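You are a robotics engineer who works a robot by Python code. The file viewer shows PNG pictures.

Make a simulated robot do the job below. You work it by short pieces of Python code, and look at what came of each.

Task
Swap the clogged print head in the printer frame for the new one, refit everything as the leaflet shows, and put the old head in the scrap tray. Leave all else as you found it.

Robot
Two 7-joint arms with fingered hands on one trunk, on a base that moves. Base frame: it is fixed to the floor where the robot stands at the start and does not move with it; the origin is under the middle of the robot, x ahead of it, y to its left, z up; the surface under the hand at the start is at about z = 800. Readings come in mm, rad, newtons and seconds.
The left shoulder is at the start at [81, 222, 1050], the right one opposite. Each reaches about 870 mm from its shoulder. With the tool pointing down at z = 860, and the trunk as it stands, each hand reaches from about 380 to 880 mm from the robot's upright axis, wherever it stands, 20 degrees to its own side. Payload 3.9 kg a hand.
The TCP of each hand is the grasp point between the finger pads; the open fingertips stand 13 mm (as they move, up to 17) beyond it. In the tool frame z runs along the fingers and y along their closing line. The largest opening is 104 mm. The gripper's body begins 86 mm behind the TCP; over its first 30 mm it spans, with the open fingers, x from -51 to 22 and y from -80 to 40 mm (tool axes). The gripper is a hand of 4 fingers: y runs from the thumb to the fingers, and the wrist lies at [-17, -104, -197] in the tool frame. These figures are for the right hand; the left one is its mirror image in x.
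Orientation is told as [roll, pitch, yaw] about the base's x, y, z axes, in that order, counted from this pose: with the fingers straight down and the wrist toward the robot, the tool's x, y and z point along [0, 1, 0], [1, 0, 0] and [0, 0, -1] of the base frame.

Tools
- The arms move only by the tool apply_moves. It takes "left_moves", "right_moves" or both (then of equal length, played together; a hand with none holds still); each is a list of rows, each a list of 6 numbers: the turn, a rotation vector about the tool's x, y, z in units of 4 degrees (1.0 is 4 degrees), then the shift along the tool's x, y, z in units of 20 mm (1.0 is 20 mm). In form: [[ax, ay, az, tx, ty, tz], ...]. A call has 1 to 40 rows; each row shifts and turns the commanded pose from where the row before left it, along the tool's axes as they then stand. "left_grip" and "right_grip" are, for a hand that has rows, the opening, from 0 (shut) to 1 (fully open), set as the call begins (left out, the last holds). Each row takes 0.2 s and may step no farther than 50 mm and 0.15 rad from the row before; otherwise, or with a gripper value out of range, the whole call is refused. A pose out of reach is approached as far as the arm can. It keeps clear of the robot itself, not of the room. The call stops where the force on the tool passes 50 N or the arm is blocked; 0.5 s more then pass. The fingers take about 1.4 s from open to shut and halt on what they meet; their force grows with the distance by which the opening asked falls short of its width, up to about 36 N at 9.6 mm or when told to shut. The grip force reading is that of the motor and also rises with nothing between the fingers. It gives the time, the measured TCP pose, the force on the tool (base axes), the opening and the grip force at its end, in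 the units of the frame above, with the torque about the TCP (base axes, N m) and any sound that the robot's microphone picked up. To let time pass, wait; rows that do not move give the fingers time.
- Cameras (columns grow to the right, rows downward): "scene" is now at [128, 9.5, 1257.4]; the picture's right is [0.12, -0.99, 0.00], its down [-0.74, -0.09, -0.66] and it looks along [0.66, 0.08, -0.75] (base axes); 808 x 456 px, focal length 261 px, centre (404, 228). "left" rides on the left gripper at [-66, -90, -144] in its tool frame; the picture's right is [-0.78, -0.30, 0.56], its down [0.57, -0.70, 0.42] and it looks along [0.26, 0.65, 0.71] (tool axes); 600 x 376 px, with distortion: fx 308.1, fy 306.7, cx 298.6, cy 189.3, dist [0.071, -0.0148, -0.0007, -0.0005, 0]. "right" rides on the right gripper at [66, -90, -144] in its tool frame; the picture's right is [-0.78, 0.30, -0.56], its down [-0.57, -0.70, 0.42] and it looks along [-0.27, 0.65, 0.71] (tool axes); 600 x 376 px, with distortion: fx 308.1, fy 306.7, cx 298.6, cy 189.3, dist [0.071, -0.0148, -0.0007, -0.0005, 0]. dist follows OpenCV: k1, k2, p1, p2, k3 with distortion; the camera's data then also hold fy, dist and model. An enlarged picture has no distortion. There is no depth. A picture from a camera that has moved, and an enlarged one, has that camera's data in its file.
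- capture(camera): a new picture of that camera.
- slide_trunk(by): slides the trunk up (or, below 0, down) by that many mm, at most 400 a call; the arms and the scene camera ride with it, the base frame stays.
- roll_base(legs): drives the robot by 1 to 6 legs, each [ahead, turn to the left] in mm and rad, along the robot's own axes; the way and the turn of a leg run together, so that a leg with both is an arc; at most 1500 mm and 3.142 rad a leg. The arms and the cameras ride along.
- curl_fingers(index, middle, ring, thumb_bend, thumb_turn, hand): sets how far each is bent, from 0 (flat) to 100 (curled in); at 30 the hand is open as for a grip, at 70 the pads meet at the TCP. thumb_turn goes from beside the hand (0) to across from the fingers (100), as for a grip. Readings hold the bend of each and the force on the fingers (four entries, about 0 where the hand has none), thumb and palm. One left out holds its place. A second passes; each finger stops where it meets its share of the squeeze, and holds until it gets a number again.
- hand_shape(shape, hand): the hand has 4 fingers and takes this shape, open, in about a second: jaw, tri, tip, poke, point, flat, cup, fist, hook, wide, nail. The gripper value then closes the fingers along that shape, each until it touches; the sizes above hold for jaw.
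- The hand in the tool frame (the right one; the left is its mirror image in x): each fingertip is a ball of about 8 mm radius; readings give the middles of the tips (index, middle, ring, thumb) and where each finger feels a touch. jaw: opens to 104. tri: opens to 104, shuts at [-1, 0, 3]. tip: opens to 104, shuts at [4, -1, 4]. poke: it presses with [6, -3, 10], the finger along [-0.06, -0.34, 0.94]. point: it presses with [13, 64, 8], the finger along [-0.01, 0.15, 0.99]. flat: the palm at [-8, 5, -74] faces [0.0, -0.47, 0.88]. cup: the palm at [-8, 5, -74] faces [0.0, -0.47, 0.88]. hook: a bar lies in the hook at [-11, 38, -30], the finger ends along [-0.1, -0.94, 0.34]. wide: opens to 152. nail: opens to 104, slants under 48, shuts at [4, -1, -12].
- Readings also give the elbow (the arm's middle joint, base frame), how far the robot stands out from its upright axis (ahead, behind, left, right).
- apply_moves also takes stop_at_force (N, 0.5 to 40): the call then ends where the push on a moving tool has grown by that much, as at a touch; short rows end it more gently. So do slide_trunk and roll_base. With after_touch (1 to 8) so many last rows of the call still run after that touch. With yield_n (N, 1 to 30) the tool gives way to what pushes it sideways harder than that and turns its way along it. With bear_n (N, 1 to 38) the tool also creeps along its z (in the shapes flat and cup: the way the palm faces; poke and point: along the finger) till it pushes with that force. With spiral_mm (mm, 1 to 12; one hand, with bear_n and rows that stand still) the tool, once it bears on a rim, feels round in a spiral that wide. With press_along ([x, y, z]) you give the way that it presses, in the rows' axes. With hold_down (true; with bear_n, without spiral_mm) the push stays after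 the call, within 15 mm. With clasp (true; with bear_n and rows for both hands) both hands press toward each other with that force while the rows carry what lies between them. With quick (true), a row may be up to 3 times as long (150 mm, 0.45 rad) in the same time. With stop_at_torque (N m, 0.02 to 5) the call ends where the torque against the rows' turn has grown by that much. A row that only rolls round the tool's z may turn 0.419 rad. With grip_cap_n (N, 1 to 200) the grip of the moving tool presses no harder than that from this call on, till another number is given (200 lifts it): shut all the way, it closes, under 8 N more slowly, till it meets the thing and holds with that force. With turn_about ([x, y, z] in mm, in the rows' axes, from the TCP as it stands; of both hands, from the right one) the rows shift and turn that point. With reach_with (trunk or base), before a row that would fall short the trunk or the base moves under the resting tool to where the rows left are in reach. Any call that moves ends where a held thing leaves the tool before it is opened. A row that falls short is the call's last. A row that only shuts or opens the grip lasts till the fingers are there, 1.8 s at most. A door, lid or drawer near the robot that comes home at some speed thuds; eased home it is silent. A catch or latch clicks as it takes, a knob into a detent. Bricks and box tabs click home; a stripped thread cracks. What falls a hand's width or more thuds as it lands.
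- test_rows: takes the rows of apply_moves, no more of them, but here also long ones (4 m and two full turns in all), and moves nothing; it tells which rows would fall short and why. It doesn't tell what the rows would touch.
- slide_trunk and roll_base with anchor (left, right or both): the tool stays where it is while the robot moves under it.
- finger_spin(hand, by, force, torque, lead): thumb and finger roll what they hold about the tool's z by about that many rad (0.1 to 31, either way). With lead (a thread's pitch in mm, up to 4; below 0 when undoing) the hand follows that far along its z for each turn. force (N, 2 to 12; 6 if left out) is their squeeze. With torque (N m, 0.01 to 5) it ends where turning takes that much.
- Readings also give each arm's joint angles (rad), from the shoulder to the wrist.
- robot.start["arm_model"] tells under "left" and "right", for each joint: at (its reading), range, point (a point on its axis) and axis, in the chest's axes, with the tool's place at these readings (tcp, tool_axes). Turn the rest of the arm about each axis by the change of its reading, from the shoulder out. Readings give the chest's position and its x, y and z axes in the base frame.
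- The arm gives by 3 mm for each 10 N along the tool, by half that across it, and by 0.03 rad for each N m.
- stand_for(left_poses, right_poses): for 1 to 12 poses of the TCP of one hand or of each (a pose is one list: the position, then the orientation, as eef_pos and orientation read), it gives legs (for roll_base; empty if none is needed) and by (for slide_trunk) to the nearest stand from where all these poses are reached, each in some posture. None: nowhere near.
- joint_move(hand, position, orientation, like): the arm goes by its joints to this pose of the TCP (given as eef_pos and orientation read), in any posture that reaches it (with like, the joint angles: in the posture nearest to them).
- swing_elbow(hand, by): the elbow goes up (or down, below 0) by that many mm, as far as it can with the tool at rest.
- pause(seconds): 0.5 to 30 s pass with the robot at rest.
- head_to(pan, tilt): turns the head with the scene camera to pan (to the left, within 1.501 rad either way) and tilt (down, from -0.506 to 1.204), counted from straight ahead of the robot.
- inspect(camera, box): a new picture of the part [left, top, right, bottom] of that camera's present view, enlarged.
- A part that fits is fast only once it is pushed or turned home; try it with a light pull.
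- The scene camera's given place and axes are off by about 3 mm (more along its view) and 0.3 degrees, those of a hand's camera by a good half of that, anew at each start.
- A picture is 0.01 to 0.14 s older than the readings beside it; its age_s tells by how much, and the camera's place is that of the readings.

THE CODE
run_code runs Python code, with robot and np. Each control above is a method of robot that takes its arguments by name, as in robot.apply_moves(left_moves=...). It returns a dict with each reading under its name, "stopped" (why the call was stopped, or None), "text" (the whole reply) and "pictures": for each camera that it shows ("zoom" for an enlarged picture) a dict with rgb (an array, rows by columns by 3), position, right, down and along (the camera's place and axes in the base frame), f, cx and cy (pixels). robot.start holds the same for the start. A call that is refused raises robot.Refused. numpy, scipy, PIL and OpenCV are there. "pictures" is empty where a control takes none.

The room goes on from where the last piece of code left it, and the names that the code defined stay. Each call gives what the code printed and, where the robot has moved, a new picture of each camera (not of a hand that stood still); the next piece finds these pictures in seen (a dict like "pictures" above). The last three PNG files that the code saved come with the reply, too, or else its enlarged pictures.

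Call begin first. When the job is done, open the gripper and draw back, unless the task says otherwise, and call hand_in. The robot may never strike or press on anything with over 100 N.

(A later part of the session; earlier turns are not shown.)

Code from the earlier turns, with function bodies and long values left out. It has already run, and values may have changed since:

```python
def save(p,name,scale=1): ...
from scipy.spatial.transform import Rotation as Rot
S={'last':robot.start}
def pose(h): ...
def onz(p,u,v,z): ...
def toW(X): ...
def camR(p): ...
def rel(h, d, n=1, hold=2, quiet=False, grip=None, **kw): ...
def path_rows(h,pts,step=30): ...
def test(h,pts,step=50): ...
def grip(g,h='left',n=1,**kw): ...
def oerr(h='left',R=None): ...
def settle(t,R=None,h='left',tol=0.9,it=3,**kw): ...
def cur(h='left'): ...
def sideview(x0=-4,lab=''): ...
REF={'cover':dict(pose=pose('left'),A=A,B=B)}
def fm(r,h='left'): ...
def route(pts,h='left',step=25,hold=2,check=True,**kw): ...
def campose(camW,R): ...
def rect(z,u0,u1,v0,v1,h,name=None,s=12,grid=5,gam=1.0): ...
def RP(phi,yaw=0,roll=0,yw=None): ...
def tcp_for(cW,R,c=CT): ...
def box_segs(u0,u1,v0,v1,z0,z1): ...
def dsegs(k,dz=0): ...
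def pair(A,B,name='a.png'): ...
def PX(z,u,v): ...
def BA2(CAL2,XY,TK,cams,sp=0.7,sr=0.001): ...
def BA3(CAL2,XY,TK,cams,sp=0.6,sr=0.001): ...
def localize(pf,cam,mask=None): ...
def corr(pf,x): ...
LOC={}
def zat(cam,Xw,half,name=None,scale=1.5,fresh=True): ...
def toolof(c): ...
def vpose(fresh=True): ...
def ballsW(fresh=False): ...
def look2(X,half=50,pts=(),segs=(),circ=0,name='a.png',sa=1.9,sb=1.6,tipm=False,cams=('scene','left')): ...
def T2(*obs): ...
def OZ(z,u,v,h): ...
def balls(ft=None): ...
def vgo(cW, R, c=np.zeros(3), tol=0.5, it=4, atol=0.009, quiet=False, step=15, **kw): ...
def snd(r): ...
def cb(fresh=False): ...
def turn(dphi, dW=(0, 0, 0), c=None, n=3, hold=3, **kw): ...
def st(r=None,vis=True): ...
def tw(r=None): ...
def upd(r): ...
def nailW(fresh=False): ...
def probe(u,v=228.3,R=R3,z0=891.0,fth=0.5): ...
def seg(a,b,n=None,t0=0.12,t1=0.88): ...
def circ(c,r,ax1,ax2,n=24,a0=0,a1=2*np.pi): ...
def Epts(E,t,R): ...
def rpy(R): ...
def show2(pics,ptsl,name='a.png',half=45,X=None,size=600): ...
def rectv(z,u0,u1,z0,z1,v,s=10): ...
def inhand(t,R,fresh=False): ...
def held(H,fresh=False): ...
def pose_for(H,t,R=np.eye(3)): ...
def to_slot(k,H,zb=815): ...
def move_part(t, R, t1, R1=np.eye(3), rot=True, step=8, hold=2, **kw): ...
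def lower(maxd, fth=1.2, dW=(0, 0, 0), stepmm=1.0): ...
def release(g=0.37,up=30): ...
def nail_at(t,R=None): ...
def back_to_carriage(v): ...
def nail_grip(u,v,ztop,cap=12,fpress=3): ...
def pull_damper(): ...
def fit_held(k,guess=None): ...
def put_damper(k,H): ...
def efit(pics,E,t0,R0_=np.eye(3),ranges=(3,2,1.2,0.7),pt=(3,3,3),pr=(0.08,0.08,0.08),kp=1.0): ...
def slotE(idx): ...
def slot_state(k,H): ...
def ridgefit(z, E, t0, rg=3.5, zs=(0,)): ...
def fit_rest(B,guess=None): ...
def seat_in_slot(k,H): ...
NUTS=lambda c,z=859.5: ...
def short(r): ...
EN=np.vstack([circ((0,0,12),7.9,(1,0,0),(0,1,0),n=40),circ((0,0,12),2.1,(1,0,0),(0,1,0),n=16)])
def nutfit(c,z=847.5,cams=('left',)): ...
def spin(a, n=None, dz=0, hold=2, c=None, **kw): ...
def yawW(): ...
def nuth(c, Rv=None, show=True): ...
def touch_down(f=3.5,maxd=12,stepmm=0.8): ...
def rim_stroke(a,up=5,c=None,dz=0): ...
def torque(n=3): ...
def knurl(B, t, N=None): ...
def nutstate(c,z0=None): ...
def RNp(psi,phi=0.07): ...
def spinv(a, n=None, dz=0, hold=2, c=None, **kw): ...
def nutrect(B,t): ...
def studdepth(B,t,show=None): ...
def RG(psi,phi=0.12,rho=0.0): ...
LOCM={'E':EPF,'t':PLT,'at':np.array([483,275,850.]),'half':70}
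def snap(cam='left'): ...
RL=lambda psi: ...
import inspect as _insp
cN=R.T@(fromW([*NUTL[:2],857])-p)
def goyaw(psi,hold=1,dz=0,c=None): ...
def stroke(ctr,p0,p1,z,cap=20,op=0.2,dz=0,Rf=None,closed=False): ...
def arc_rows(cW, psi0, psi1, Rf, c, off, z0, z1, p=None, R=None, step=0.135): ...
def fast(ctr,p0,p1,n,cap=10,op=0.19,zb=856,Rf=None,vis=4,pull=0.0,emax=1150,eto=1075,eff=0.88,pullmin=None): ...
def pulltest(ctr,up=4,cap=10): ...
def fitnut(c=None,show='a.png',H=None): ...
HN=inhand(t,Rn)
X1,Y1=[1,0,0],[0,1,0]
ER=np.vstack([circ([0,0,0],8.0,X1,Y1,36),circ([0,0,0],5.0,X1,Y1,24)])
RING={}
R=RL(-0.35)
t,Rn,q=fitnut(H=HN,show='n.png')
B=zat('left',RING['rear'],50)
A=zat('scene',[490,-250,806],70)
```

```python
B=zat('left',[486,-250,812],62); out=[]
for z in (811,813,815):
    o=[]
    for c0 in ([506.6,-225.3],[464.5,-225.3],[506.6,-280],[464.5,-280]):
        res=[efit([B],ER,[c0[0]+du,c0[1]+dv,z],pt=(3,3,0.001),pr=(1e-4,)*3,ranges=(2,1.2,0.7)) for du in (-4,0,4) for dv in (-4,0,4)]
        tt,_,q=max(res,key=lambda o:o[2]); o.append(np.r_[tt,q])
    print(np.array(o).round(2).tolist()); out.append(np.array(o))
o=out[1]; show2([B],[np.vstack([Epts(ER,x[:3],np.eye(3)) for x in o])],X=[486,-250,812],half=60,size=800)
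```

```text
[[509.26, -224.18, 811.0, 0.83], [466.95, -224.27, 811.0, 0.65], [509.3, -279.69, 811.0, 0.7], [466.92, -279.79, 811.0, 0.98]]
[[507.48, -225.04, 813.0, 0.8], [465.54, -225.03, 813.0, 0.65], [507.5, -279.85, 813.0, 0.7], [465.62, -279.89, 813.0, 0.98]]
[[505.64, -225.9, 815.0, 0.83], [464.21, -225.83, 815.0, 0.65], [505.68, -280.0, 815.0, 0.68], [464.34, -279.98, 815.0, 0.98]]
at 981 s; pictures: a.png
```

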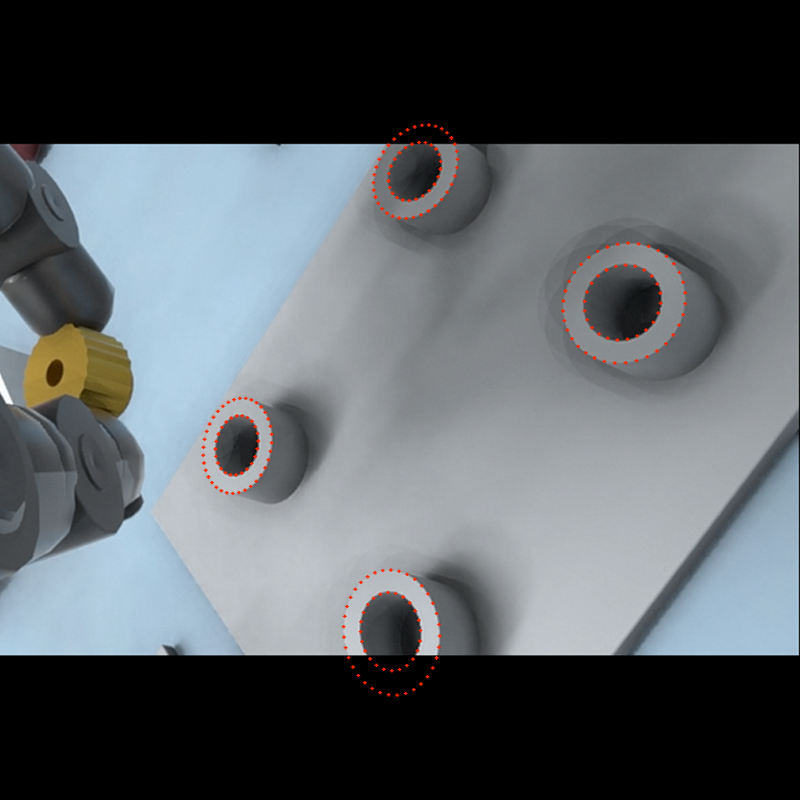

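```python
LPLATE=dict(LOCM)
ER4=np.vstack([ER+np.r_[du,dv,0,0,0,0] for du in (0,-42) for dv in (0,-55)])
RING={'rear':np.array([507.7,-224.9,812.7]),'front':np.array([465.7,-224.9,812.7])}
LRING=dict(E=ER4,t=RING['rear'].copy(),at=np.array([486,-250,812.]),half=66)
LOCM.update(LRING)
def nut_to(tgt,rot=True,show='n.png',**kw):
    global HN
    t,Rn,q=fitnut(H=HN,show=None); HN=inhand(t,Rn); print('   loc',LOC['left']['n'])
    a=Rn[:,2]; v=np.cross(a,[0,0,1.]); R1=Rot.from_rotvec(v).as_matrix()@Rn
    r=move_part(t,Rn,tgt,R1,rot=rot,step=5,**kw); return r
r=nut_to(RING['rear']+[0,0,12]); r=nut_to(RING['rear']+[0,0,4.5],stop_at_force=3); st(r)
t,Rn,q=fitnut(H=HN,show='n.png')
```

```text
nut [ 509.3 -226.6  840.4] [  0. -38.  -0.] q 0.80 rel [-2.4 -0.3 -8.8]
   loc -88
  nut [ 508.  -224.5  825.4] [ 0. -8. -0.] q 0.84 rel [-2.4 -0.2 -8.7]
   loc -90
   Fm [-0.   0.5 -0.1] fing [2.9, 2.8] bend [67.0, 66.0] idx [ 519.9 -233.6  827.2] th [ 496.7 -217.7  826.2]  
  nut [ 507.7 -225.1  817.4] [-3. 15.  1.] q 0.80 rel [-2.6 -0.2 -8.7]
at 983 s; pictures: scene, left, n.png
```

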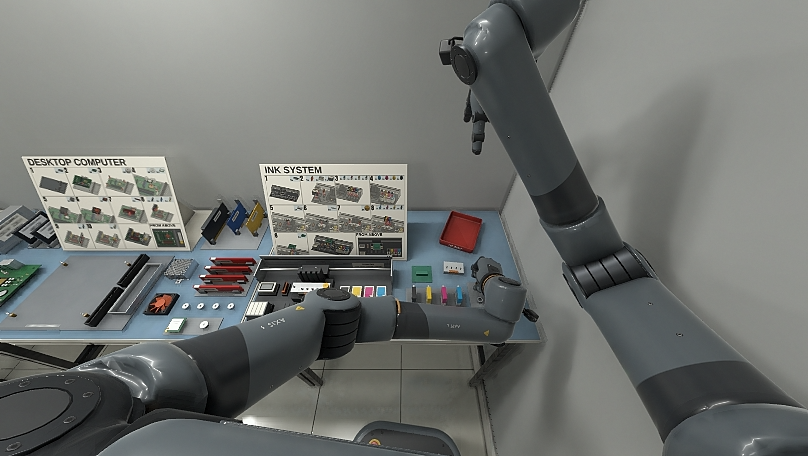

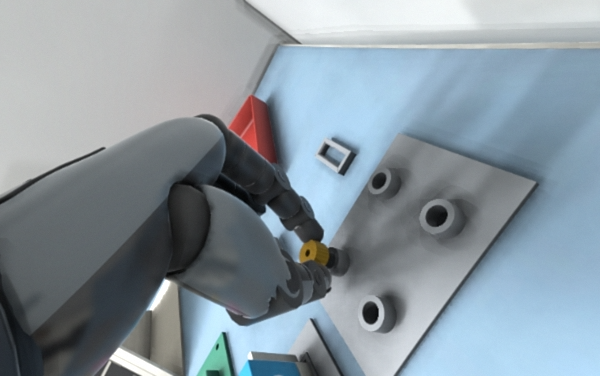

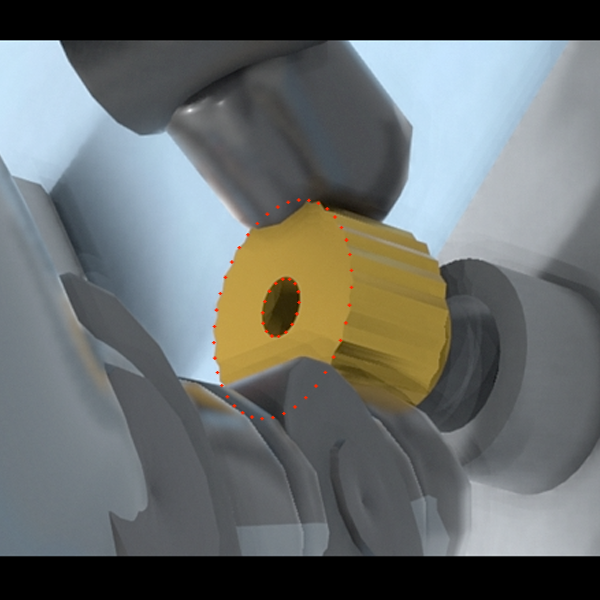

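```python
rel('left',[0,0,-2.5],hold=2,quiet=True); r=lower(5,fth=0.7,stepmm=0.7); st(r)
t,Rn,q=fitnut(H=HN,show='n.png'); tw()
```

```text
lowered 3.5 F [0.1 0.  1.5] []
   Fm [0.1 0.  1.5] fing [2.9, 3.1] bend [67.0, 66.0] idx [ 520.3 -233.8  821.8] th [ 496.7 -216.7  821.5]  
  nut [ 508.9 -224.7  812.3] [-4. -5.  0.] q 0.80 rel [-1.9  0.3 -8.4]
     touch [(0, array([ 514.4, -229.1,  820.9]), 'ang 9', 'side 4.7'), (3, array([ 502.5, -221.6,  820.9]), 'ang 5', 'side -4.8')]
at 989 s; pictures: scene, left, n.png
```

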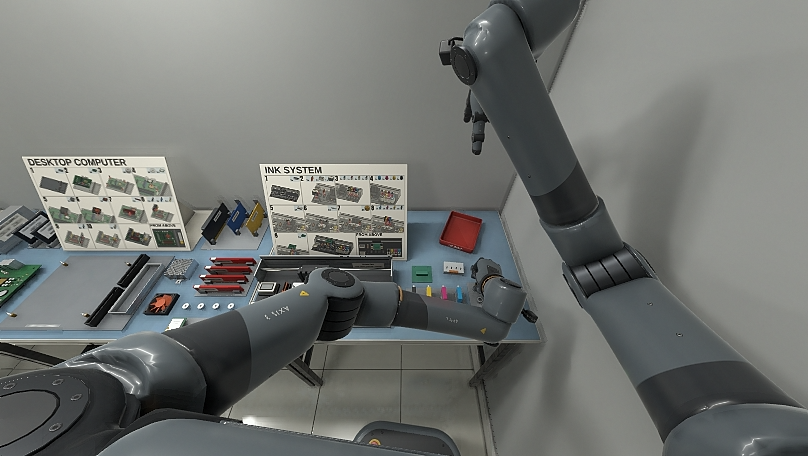

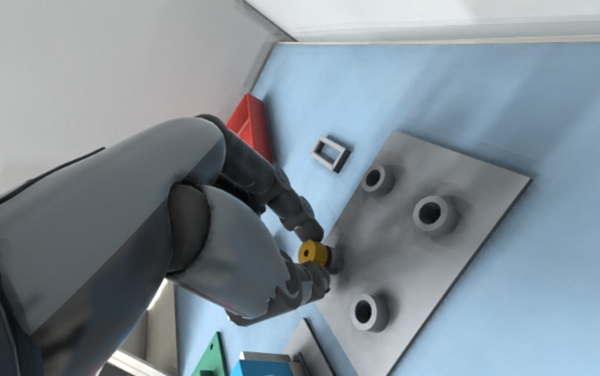

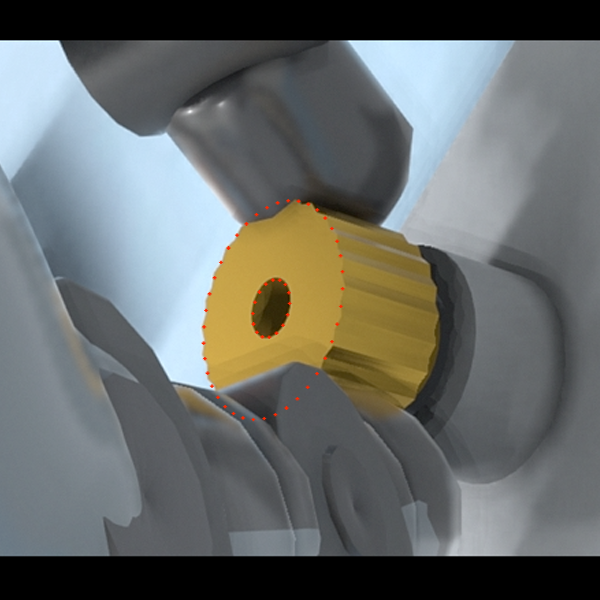

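```python
REF['nutL_put']=(cur(),pose('left')[1],vpose(False))
r=grip(0.22,n=3); st(r)
rel('left',[0,0,30],n=6,hold=2)
B=zat('left',RING['rear']+[0,0,6],30)
res=[efit([B],EN,RING['rear']+[du,dv,0],pt=(2,2,0.01),pr=(.001,)*3,ranges=(1.5,0.8,0.5)) for du in (-2,0,2) for dv in (-2,0,2)]
t,_,q=max(res,key=lambda o:o[2]); print(t.round(1),q); NUTPARK={'L':t}
show2([B],[Epts(EN,t,np.eye(3))],X=t+[0,0,6],half=22,name='n.png')
```

```text
l t990.6 W [ 510.5 -223.7  823.4] o(mrad) [ 286. -136. -347.] F [-0.6  0.2 -0.3] gap 20.9 gF 0.0   
   Fm [-0.1  0.1  0.4] fing [0.0, 0.0] bend [62.0, 62.0] idx [ 527.3 -235.7  821.7] th [ 492.5 -215.9  820.1]  
l t992.3 W [ 510.4 -221.9  854.9] o(mrad) [ 286. -136. -347.] F [ 0.5  0.7 -0.2] gap 20.9 gF 0.1   
[ 504.9 -226.1  812.7] 0.5535714285714286
at 992 s; pictures: scene, left, n.png
```

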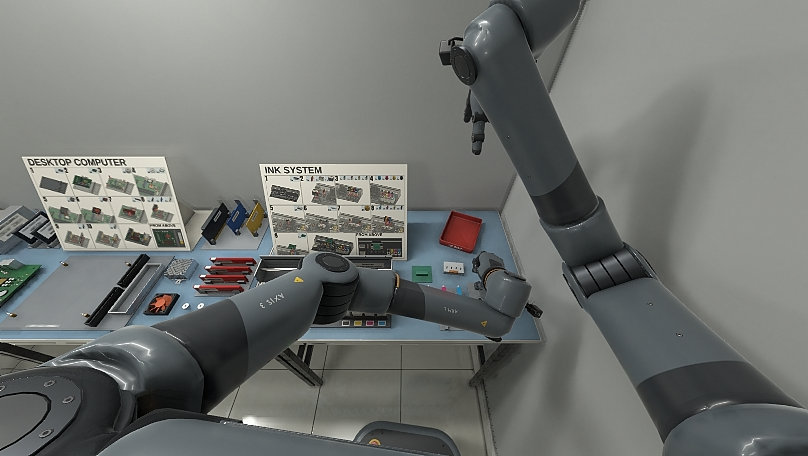

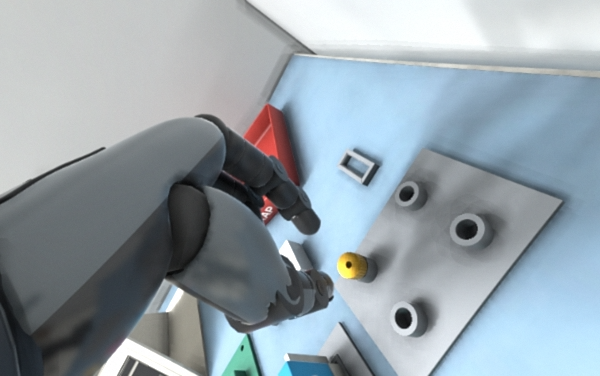

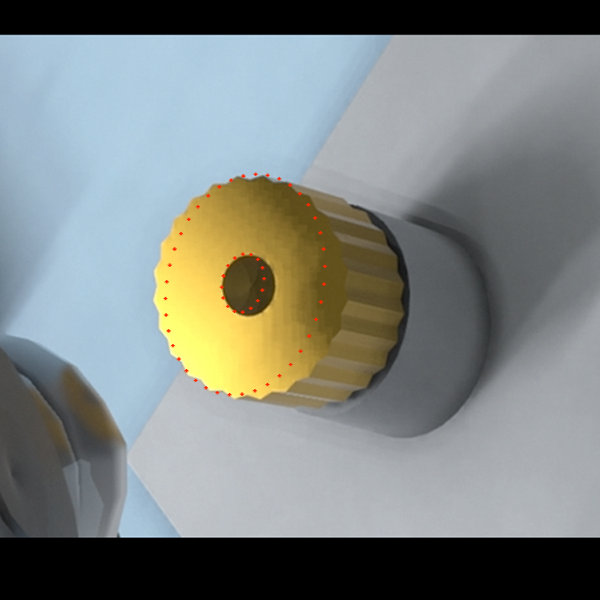

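```python
B=zat('left',RING['rear']+[0,0,4],20,scale=2); A=zat('scene',RING['rear'],50)
res=[efit([B],EN,RING['rear']+[du,dv,dz],Rot.from_rotvec([rx,ry,0]).as_matrix(),pt=(2,2,2),pr=(.2,.2,.001),ranges=(1.5,0.8,0.5)) for du in (-2,1) for dv in (-1,2) for dz in (-3,0) for rx,ry in ((0.15,-0.15),(0.25,-0.1))]
res.sort(key=lambda o:-o[2])
for t,Rn,q in res[:5]: print(t.round(1),rpy(Rn),q,(t+Rn@[0,0,12]).round(1))
t,Rn,q=res[0]
show2([B,A],[np.vstack([Epts(EN,t,Rn),Epts(ER,RING['rear'],np.eye(3))])]*2,X=t+[0,0,6],half=20,name='n.png')
save(B,'z.png',2)
```

```text
[ 509.4 -223.4  810.4] [ 149. -223.  -11.] 0.9821428571428571 [ 506.8 -225.1  822. ]
[ 506.2 -225.4  813.4] [  92. -198.   -1.] 0.9642857142857143 [ 503.9 -226.5  825.1]
[ 508.  -225.   812.2] [  74. -244.    4.] 0.9464285714285714 [ 505.1 -225.9  823.9]
[ 509.2 -223.   810.3] [ 178. -205.   -1.] 0.9285714285714286 [ 506.8 -225.1  821.9]
[ 506.5 -224.1  812.9] [ 181. -178.  -16.] 0.8214285714285714 [ 504.4 -226.2  824.5]
at 992 s; pictures: n.png, z.png
```

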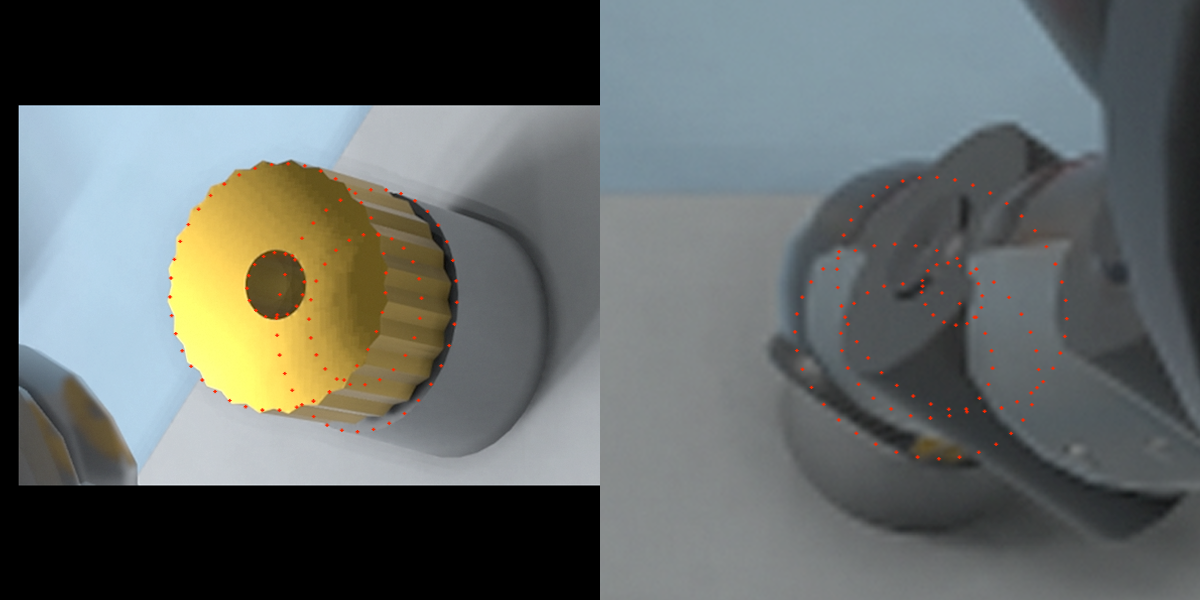

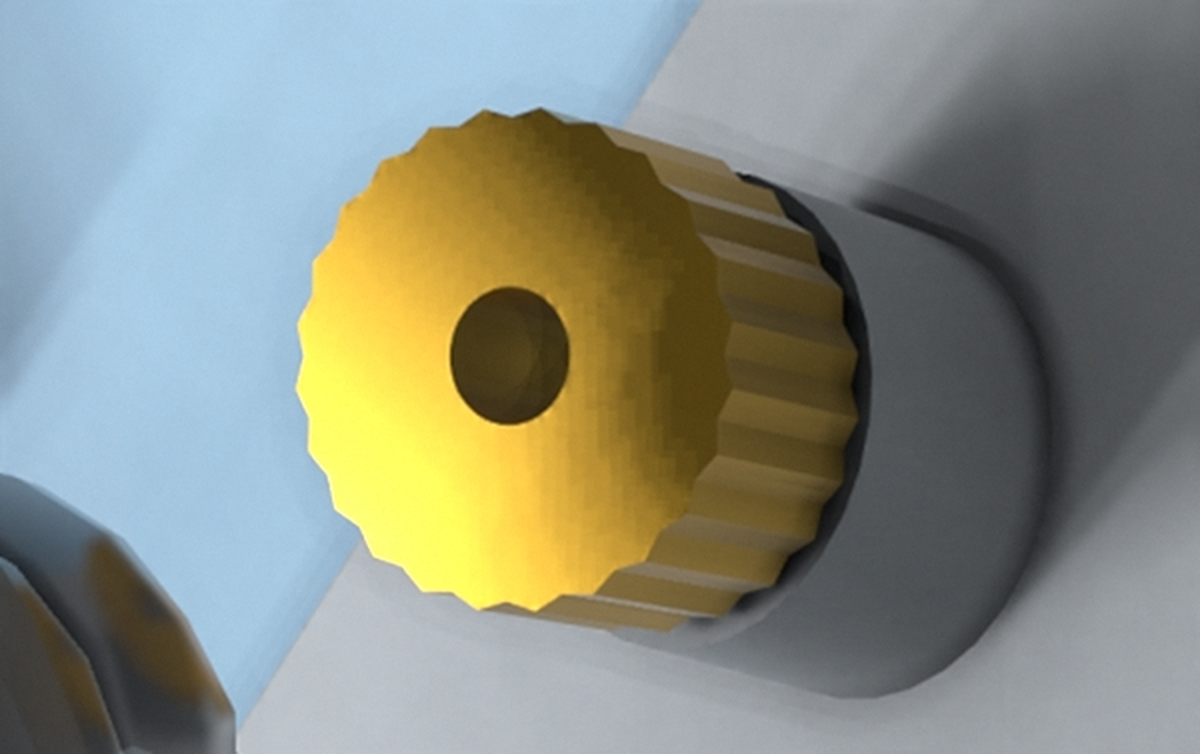

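```python
B1=B
route([(tcp_for([490,-190,880],RL(-0.35),cN),RL(-0.35))],step=15)
B2=zat('left',RING['rear']+[0,0,4],20,scale=2); print(LOC['left']['n']); A=zat('scene',RING['rear'],50)
res=[efit([B1,B2],EN,RING['rear']+[du,dv,dz],Rot.from_rotvec([rx,ry,0]).as_matrix(),pt=(2,2,2),pr=(.2,.2,.001),ranges=(1.5,0.8,0.5)) for du in (-2,1) for dv in (-1,2) for dz in (-3,0) for rx,ry in ((0.15,-0.2),)]
res.sort(key=lambda o:-o[2])
for t,Rn,q in res[:4]: print(t.round(1),rpy(Rn),q,(t+Rn@[0,0,12]).round(1))
t,Rn,q=res[0]
show2([B2,A],[np.vstack([Epts(EN,t,Rn)])]*2,X=t+[0,0,6],half=20,name='n.png')
```

```text
l t993.8 W [ 490.1 -188.8  885.3] o(mrad) [ 301. -179. -349.] F [-0.2 -0.5 -0.3] gap 20.9 gF 0.1   
  elbow [326.1, 198.1, 1132.2] [1.011, 0.161, -1.623, 1.484, 0.131, -1.485, 1.524]
-90
[ 508.1 -224.9  812.1] [  77. -250.    1.] 0.9821428571428571 [ 505.1 -225.9  823.7]
[ 508.3 -224.1  812. ] [ 141. -244.  -13.] 0.9642857142857143 [ 505.4 -225.8  823.5]
[ 509.  -224.   811.2] [ 136. -242.  -12.] 0.9553571428571429 [ 506.1 -225.6  822.7]
[ 507.  -225.1  812.8] [  87. -217.   -2.] 0.9464285714285714 [ 504.4 -226.1  824.5]
at 994 s; pictures: scene, left, n.png
```

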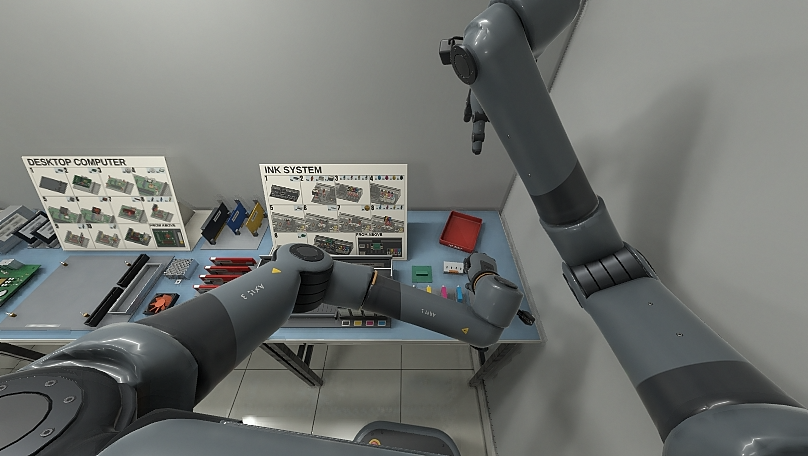

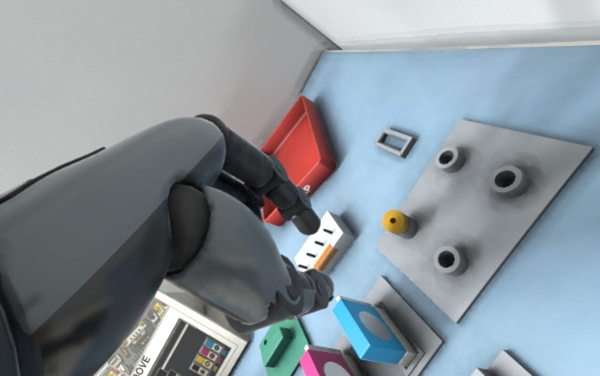

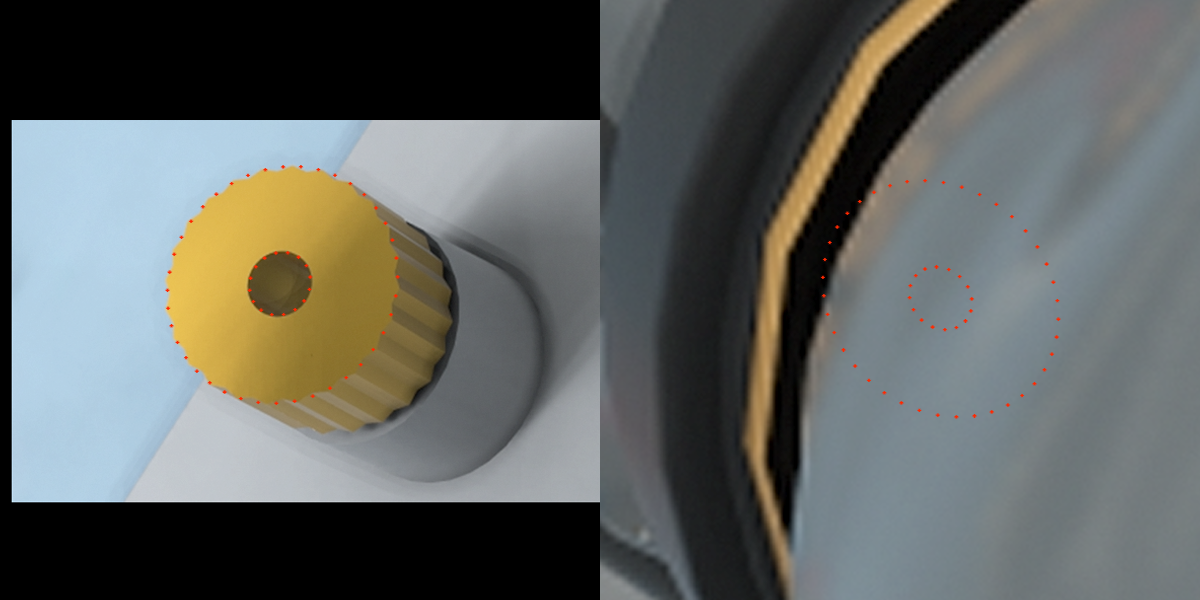

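```python
NUTPARK['L']=(t,Rn)
LOCM.update(LPLATE); NR=np.array([482.9,204.9])
R=RL(0.0)
route([([490,-110,900],RL(-0.35)),([485,-40,935],RL(-0.3)),([482,120,945],RL(-0.1)),(tcp_for([*NR,925],R,cN),R)],step=25)
vgo([*NR,895],R,c=cN,it=2,stop_at_force=4); st()
A,B=look2([*NR,865],half=60)
```

```text
l t998.0 W [482.2 206.9 928.2] o(mrad) [ 296. -185.    2.] F [ 1.1  0.4 -0.2] gap 20.9 gF 0.0   
  elbow [187.8, 486.3, 1246.7] [0.695, 1.379, -1.553, 2.33, -0.073, -1.367, 1.709]
vgo it 1 err [ 0.25 -0.24  0.14] ang [3. 5. 2.] n 402 F [ 0.2 -0.4 -0.1]
   Fm [-0.7 -0.1 -0.3] fing [0.0, 0.1] bend [62.0, 62.0] idx [501.7 200.6 897.2] th [462.3 207.4 893.9]  
  loc n 286 403 vTCP [482.3 206.9 900. ] balls [array([501.6, 203.3, 893.4]), array([464.1, 207.9, 889.8])]
at 1000 s; pictures: scene, left, a.png
```

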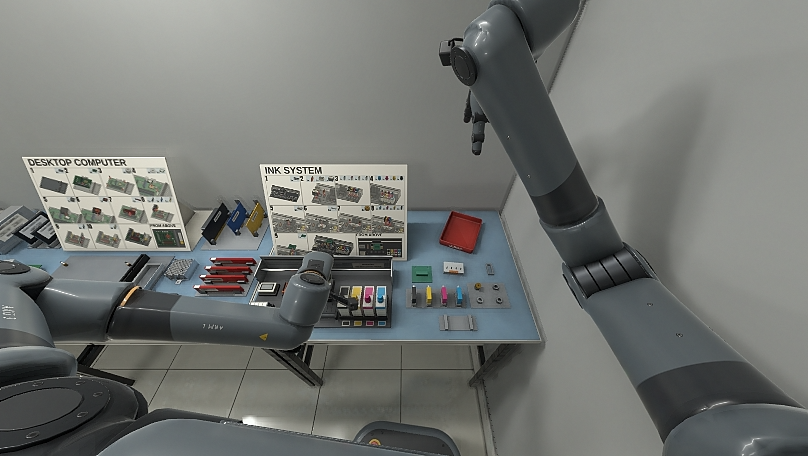

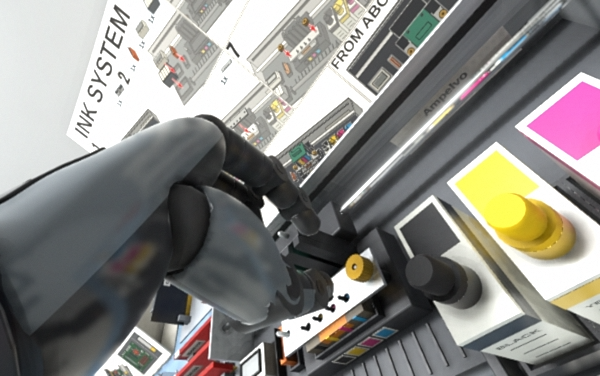

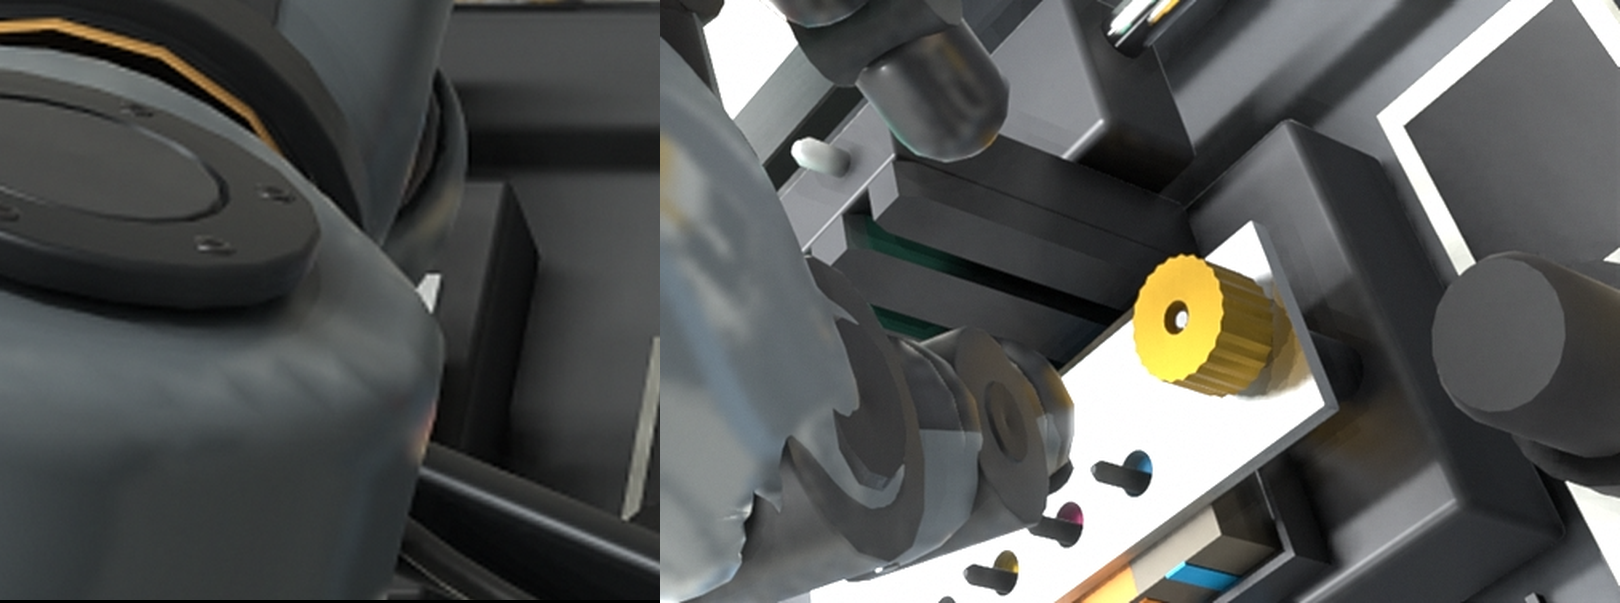

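```python
grip(0.2,n=1)
for z in (875,865,860,857.3):
    vgo([*NR,z],R,c=cN,it=1,stop_at_force=3,step=4); st(); print(S['last']['left_finger forces'])
    if S['last']['stopped'] or np.linalg.norm(fm(S['last']))>2.5: break
tw(); B=zat('left',[*NR,860],40); save(B,'z.png',1.5)
```

```text
l t1000.2 W [482.7 207.3 900.6] o(mrad) [ 299. -185.   -0.] F [ 0.5  0.1 -0.5] gap 19.4 gF 0.1   
vgo it 1 err [0.04 0.86 0.08] ang [4. 5. 2.] n 327 F [-0.6 -0.3 -0.1]
   Fm [-0.2 -0.8  0. ] fing [0.1, 0.0] bend [62.0, 63.0] idx [500.5 199.2 878.1] th [464.3 206.1 873.2]  
[0.1, 0.0, 0.0, 0.0, 0.0, 0.0]
vgo it 1 err [-0.57 -0.99  0.39] ang [4. 6. 2.] n 296 F [-0.4  0.5  0.8]
   Fm [ 0.3  0.1 -0. ] fing [0.0, 0.1] bend [62.0, 63.0] idx [501.  201.1 867.8] th [464.8 208.  862.9]  
[0.0, 0.1, 0.0, 0.0, 0.1, 0.0]
vgo it 1 err [ 0.65 -0.41 -0.4 ] ang [3. 6. 2.] n 303 F [-0.8 -0.4 -0.1]
   Fm [-0.  -0.3  0.3] fing [0.0, 0.0] bend [62.0, 63.0] idx [499.9 200.5 863.6] th [463.7 207.4 858.7]  
[0.0, 0.0, 0.0, 0.0, 0.0, 0.0]
vgo it 1 err [-0.19  1.19 -0.05] ang [4. 4. 2.] n 301 F [-0.3 -0.6  0.2]
   Fm [ 0.  -0.1 -0.1] fing [0.1, 0.2] bend [62.0, 63.0] idx [500.8 198.9 860.5] th [464.6 205.8 855.7]  
[0.1, 0.1, 0.1, 0.0, 0.2, 0.0]
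     touch []
at 1005 s; pictures: scene, left, z.png
```

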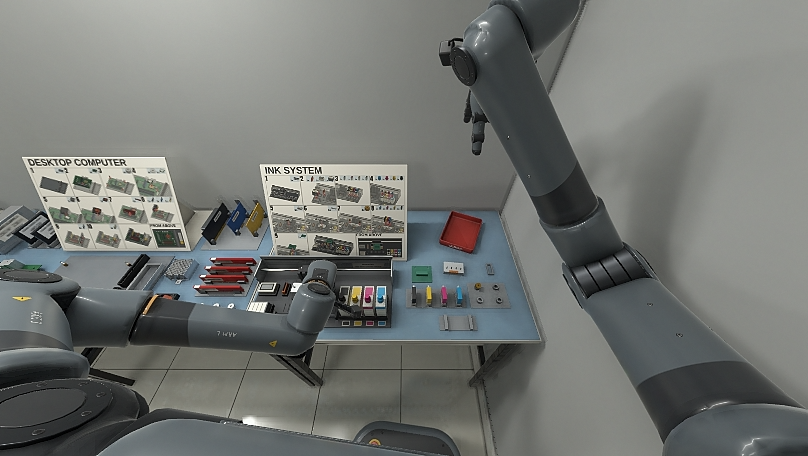

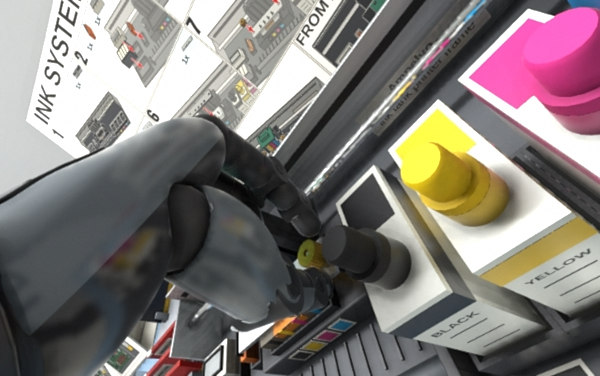

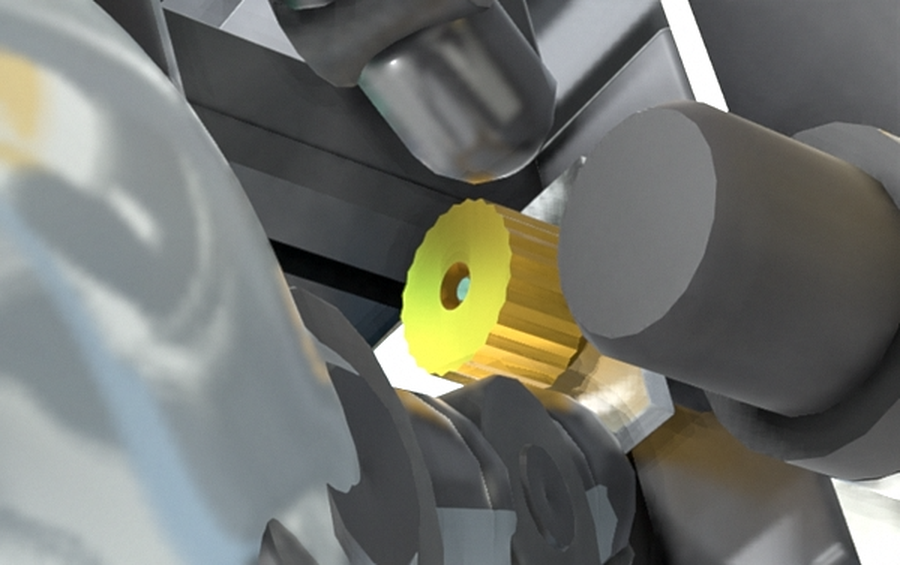

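```python
c=LOC['left']['pic']; print('cam',toW(c['position']).round(1))
for h in (880,890,900,910): print(h,toW(onz(c,340,243,h)).round(1),toW(onz(c,421,166,h)).round(1))
rel('left',[0,0.8,-0.8],hold=1,quiet=True)
r=grip(0.0,n=4,grip_cap_n=8); st(r); tw(r); print(r['left_finger forces'])
B=zat('left',[*NR,860],30); save(B,'z.png',1.5)
```

```text
cam [374.1 100.4 961.1]
880 [451.  163.2 880. ] [452.2 119.9 880. ]
890 [441.5 155.5 890. ] [442.5 117.5 890. ]
900 [432.1 147.7 900. ] [432.9 115.1 900. ]
910 [422.6 140.  910. ] [423.3 112.7 910. ]
l t1008.2 W [482.9 206.8 861.9] o(mrad) [ 298. -184.    3.] F [ 0.6 -1.7  2.7] gap 7.9 gF 8.7   
   Fm [-0.3 -0.8  1.8] fing [8.5, 9.5] bend [67.0, 66.0] idx [495.  201.2 855.7] th [469.8 209.  856.3]  
     touch [(0, array([489.4, 201.9, 857.2]), 'ang -15', 'side 0.7'), (3, array([474.1, 207.6, 853.8]), 'ang 30', 'side -1.4')]
[8.5, 0.1, 0.0, 0.1, 9.5, 0.0]
at 1008 s; pictures: scene, left, z.png
```

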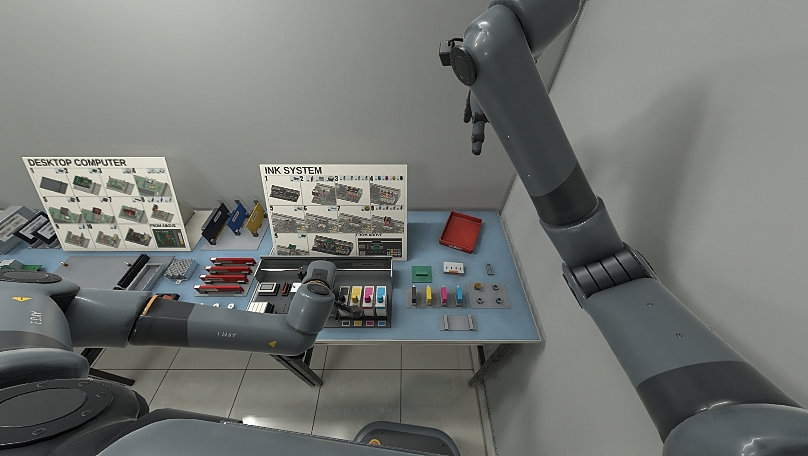

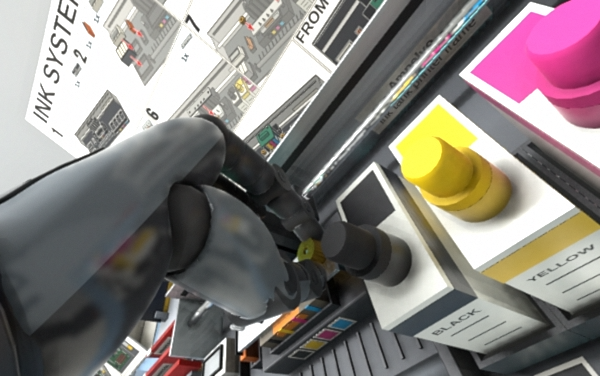

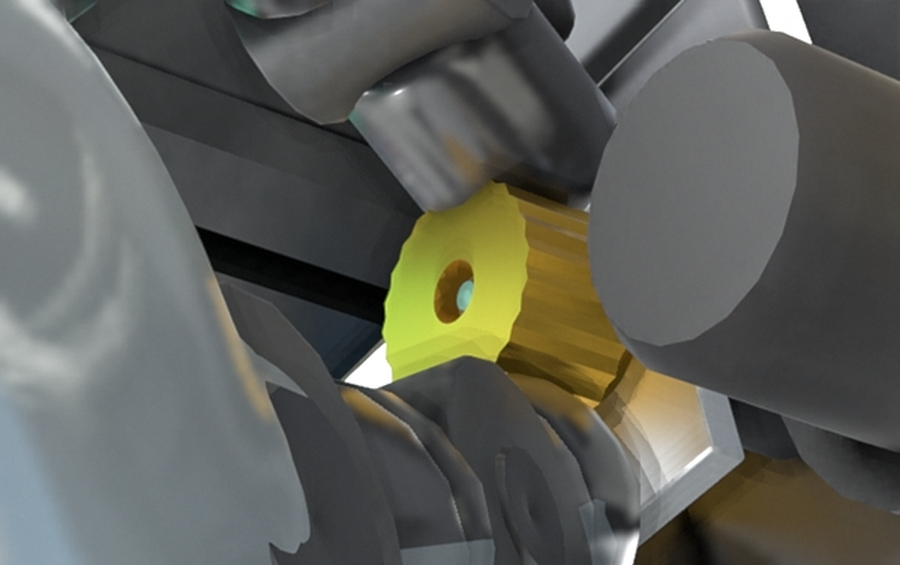

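```python
r=grip(0.0,n=2,grip_cap_n=20); st(r); print(torque(2))
for i in range(6):
    r=spinv(0.09,n=1,hold=2,c=cN,stop_at_force=6); T,F=torque(1); print('yaw %.3f T %.3f'%(yawW(),T),F.round(1),r['left_finger_gap'],r['left_finger forces'],r['stopped'],snd(r))
    if r['stopped'] or np.linalg.norm(F)>6: break
st(); tw()
B=zat('left',[*NR,858],35); save(B,'z.png',1.5)
```

```text
l t1008.8 W [483.1 206.9 861.6] o(mrad) [ 298. -184.    4.] F [ 0.9 -1.8  0.9] gap 8.1 gF 20.0   
   Fm [ 0.8 -1.2  2.2] fing [18.7, 19.1] bend [67.0, 65.0] idx [494.7 200.8 857.3] th [468.5 208.7 856.8]  
(np.float64(0.1523946183032273), array([ 1.15, -1.83,  1.8 ]))
yaw 0.088 T 0.026 [ 2.2 -2.4  0.6] 7.8 [20.2, 0.1, 0.0, 0.0, 17.4, 0.0] None []
yaw 0.183 T -0.064 [ 2.3 -3.   0.1] 7.9 [21.3, 0.0, 0.0, 0.0, 18.5, 0.0] None []
yaw 0.272 T 0.029 [ 0.4 -0.3  2.3] 9.2 [13.5, 0.0, 0.0, 0.0, 15.7, 0.1] None []
yaw 0.361 T -0.032 [0.7 0.5 1.4] 8.0 [10.8, 0.0, 0.0, 0.0, 13.8, 0.0] None []
yaw 0.447 T -0.032 [ 0.9 -0.2  2.5] 7.5 [19.3, 0.0, 0.0, 0.0, 18.6, 0.0] None []
yaw 0.545 T -0.031 [0.3 0.8 3. ] 8.5 [17.1, 0.1, 0.0, 0.0, 17.0, 0.0] None []
   Fm [0.3 0.8 3. ] fing [20.1, 19.2] bend [68.0, 66.0] idx [494.7 206.3 857.2] th [469.2 200.9 856.4]  
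     touch [(0, array([492.1, 207.6, 854.4]), 'ang 46', 'side 1.3'), (3, array([473.8, 200.7, 852.9]), 'ang 37', 'side -0.2')]
at 1019 s; pictures: scene, left, z.png
```

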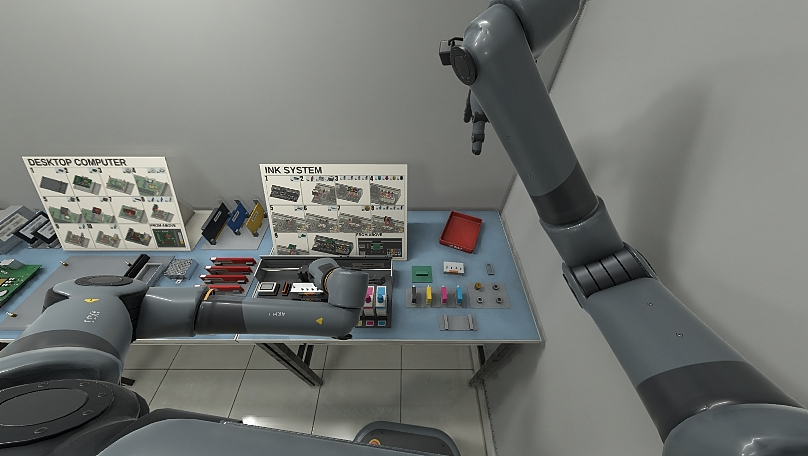

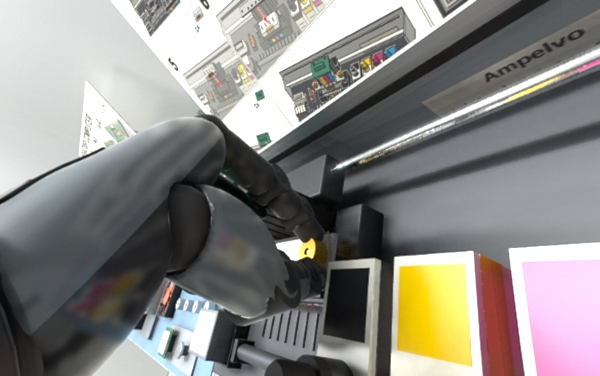

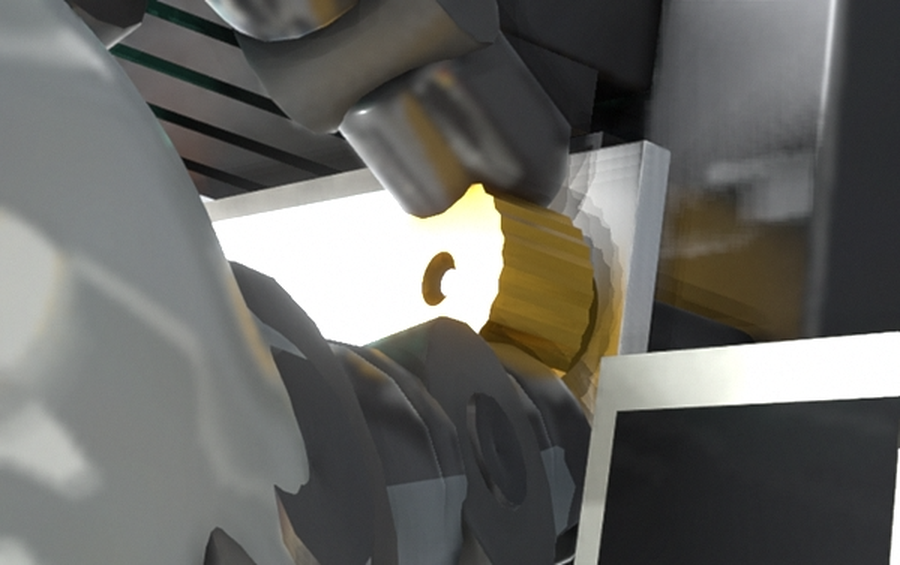

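```python
r=grip(0.19,n=2); st(r); print(r['left_finger forces'])
rel('left',[0,0,1.0],hold=1,quiet=True)
for i in range(9):
    r=spinv(-0.13,n=1,hold=2,c=cN,stop_at_force=3); print('yaw %.3f'%yawW(),fm(r).round(1),r['left_finger forces'],r['stopped'],snd(r))
    if r['stopped'] or np.linalg.norm(fm(r))>2.5: break
st(); tw()
B,t,k=nutstate(NR,847.6); save(B,'z.png',1.5); print(r['left_elbow'],r['left_joint angles'])
```

```text
l t1020.6 W [481.6 206.8 861.9] o(mrad) [ 297. -181.  545.] F [-1.   0.9  1.3] gap 21.4 gF 0.0   
   Fm [-0.3  0.3  2. ] fing [0.0, 0.9] bend [63.0, 61.0] idx [500.4 210.7 858. ] th [464.8 196.2 854.7]  
[0.0, 0.3, 0.0, 0.1, 0.9, 0.1]
yaw 0.410 [-0.1 -0.6  0.3] [0.0, 0.0, 0.0, 0.0, 0.1, 0.0] None []
yaw 0.278 [-0.   0.1  0.1] [0.1, 0.0, 0.1, 0.0, 0.2, 0.0] None []
yaw 0.149 [-0.2 -0.1  0.6] [0.1, 0.0, 0.0, 0.1, 0.5, 0.0] None []
yaw 0.020 [0.1 0.1 0.7] [0.0, 0.1, 0.0, 0.0, 1.1, 0.0] None []
yaw -0.113 [-0.3 -1.4  0.5] [0.0, 0.0, 0.0, 0.0, 0.3, 0.0] None []
yaw -0.241 [-0.9 -0.2  1.1] [0.0, 0.1, 0.1, 0.0, 1.7, 0.0] None []
yaw -0.372 [-0.8 -1.1  1.2] [0.0, 0.1, 0.0, 0.0, 1.4, 0.0] None []
yaw -0.493 [-3.2 -0.8  2.9] [0.0, 0.0, 0.0, 0.1, 1.4, 0.0] stopped in row 3 (left hand): the force on the tool changed by as much as was asked; the commanded pose now lies on the row's line, as far along as the tool got []
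   Fm [-3.2 -0.8  2.9] fing [0.0, 1.4] bend [63.0, 62.0] idx [495.9 192.7 860. ] th [467.3 216.2 857.2] stopped in row 3 (left hand): the force on the tool changed by as much as was asked; the commanded pose now lies on the row's line, as far along as the tool got 
     touch [(3, array([469.3, 221. , 849. ]), 'ang 76', 'side 4.8')]
  nut [482.89 205.01 847.59] q 0.98 teeth 24 phase 0.046 amp 0.05
[164.4, 495.1, 1255.1] [0.641, 1.45, -1.656, 2.096, -0.506, -0.771, 1.709]
at 1029 s; pictures: scene, left, z.png
```

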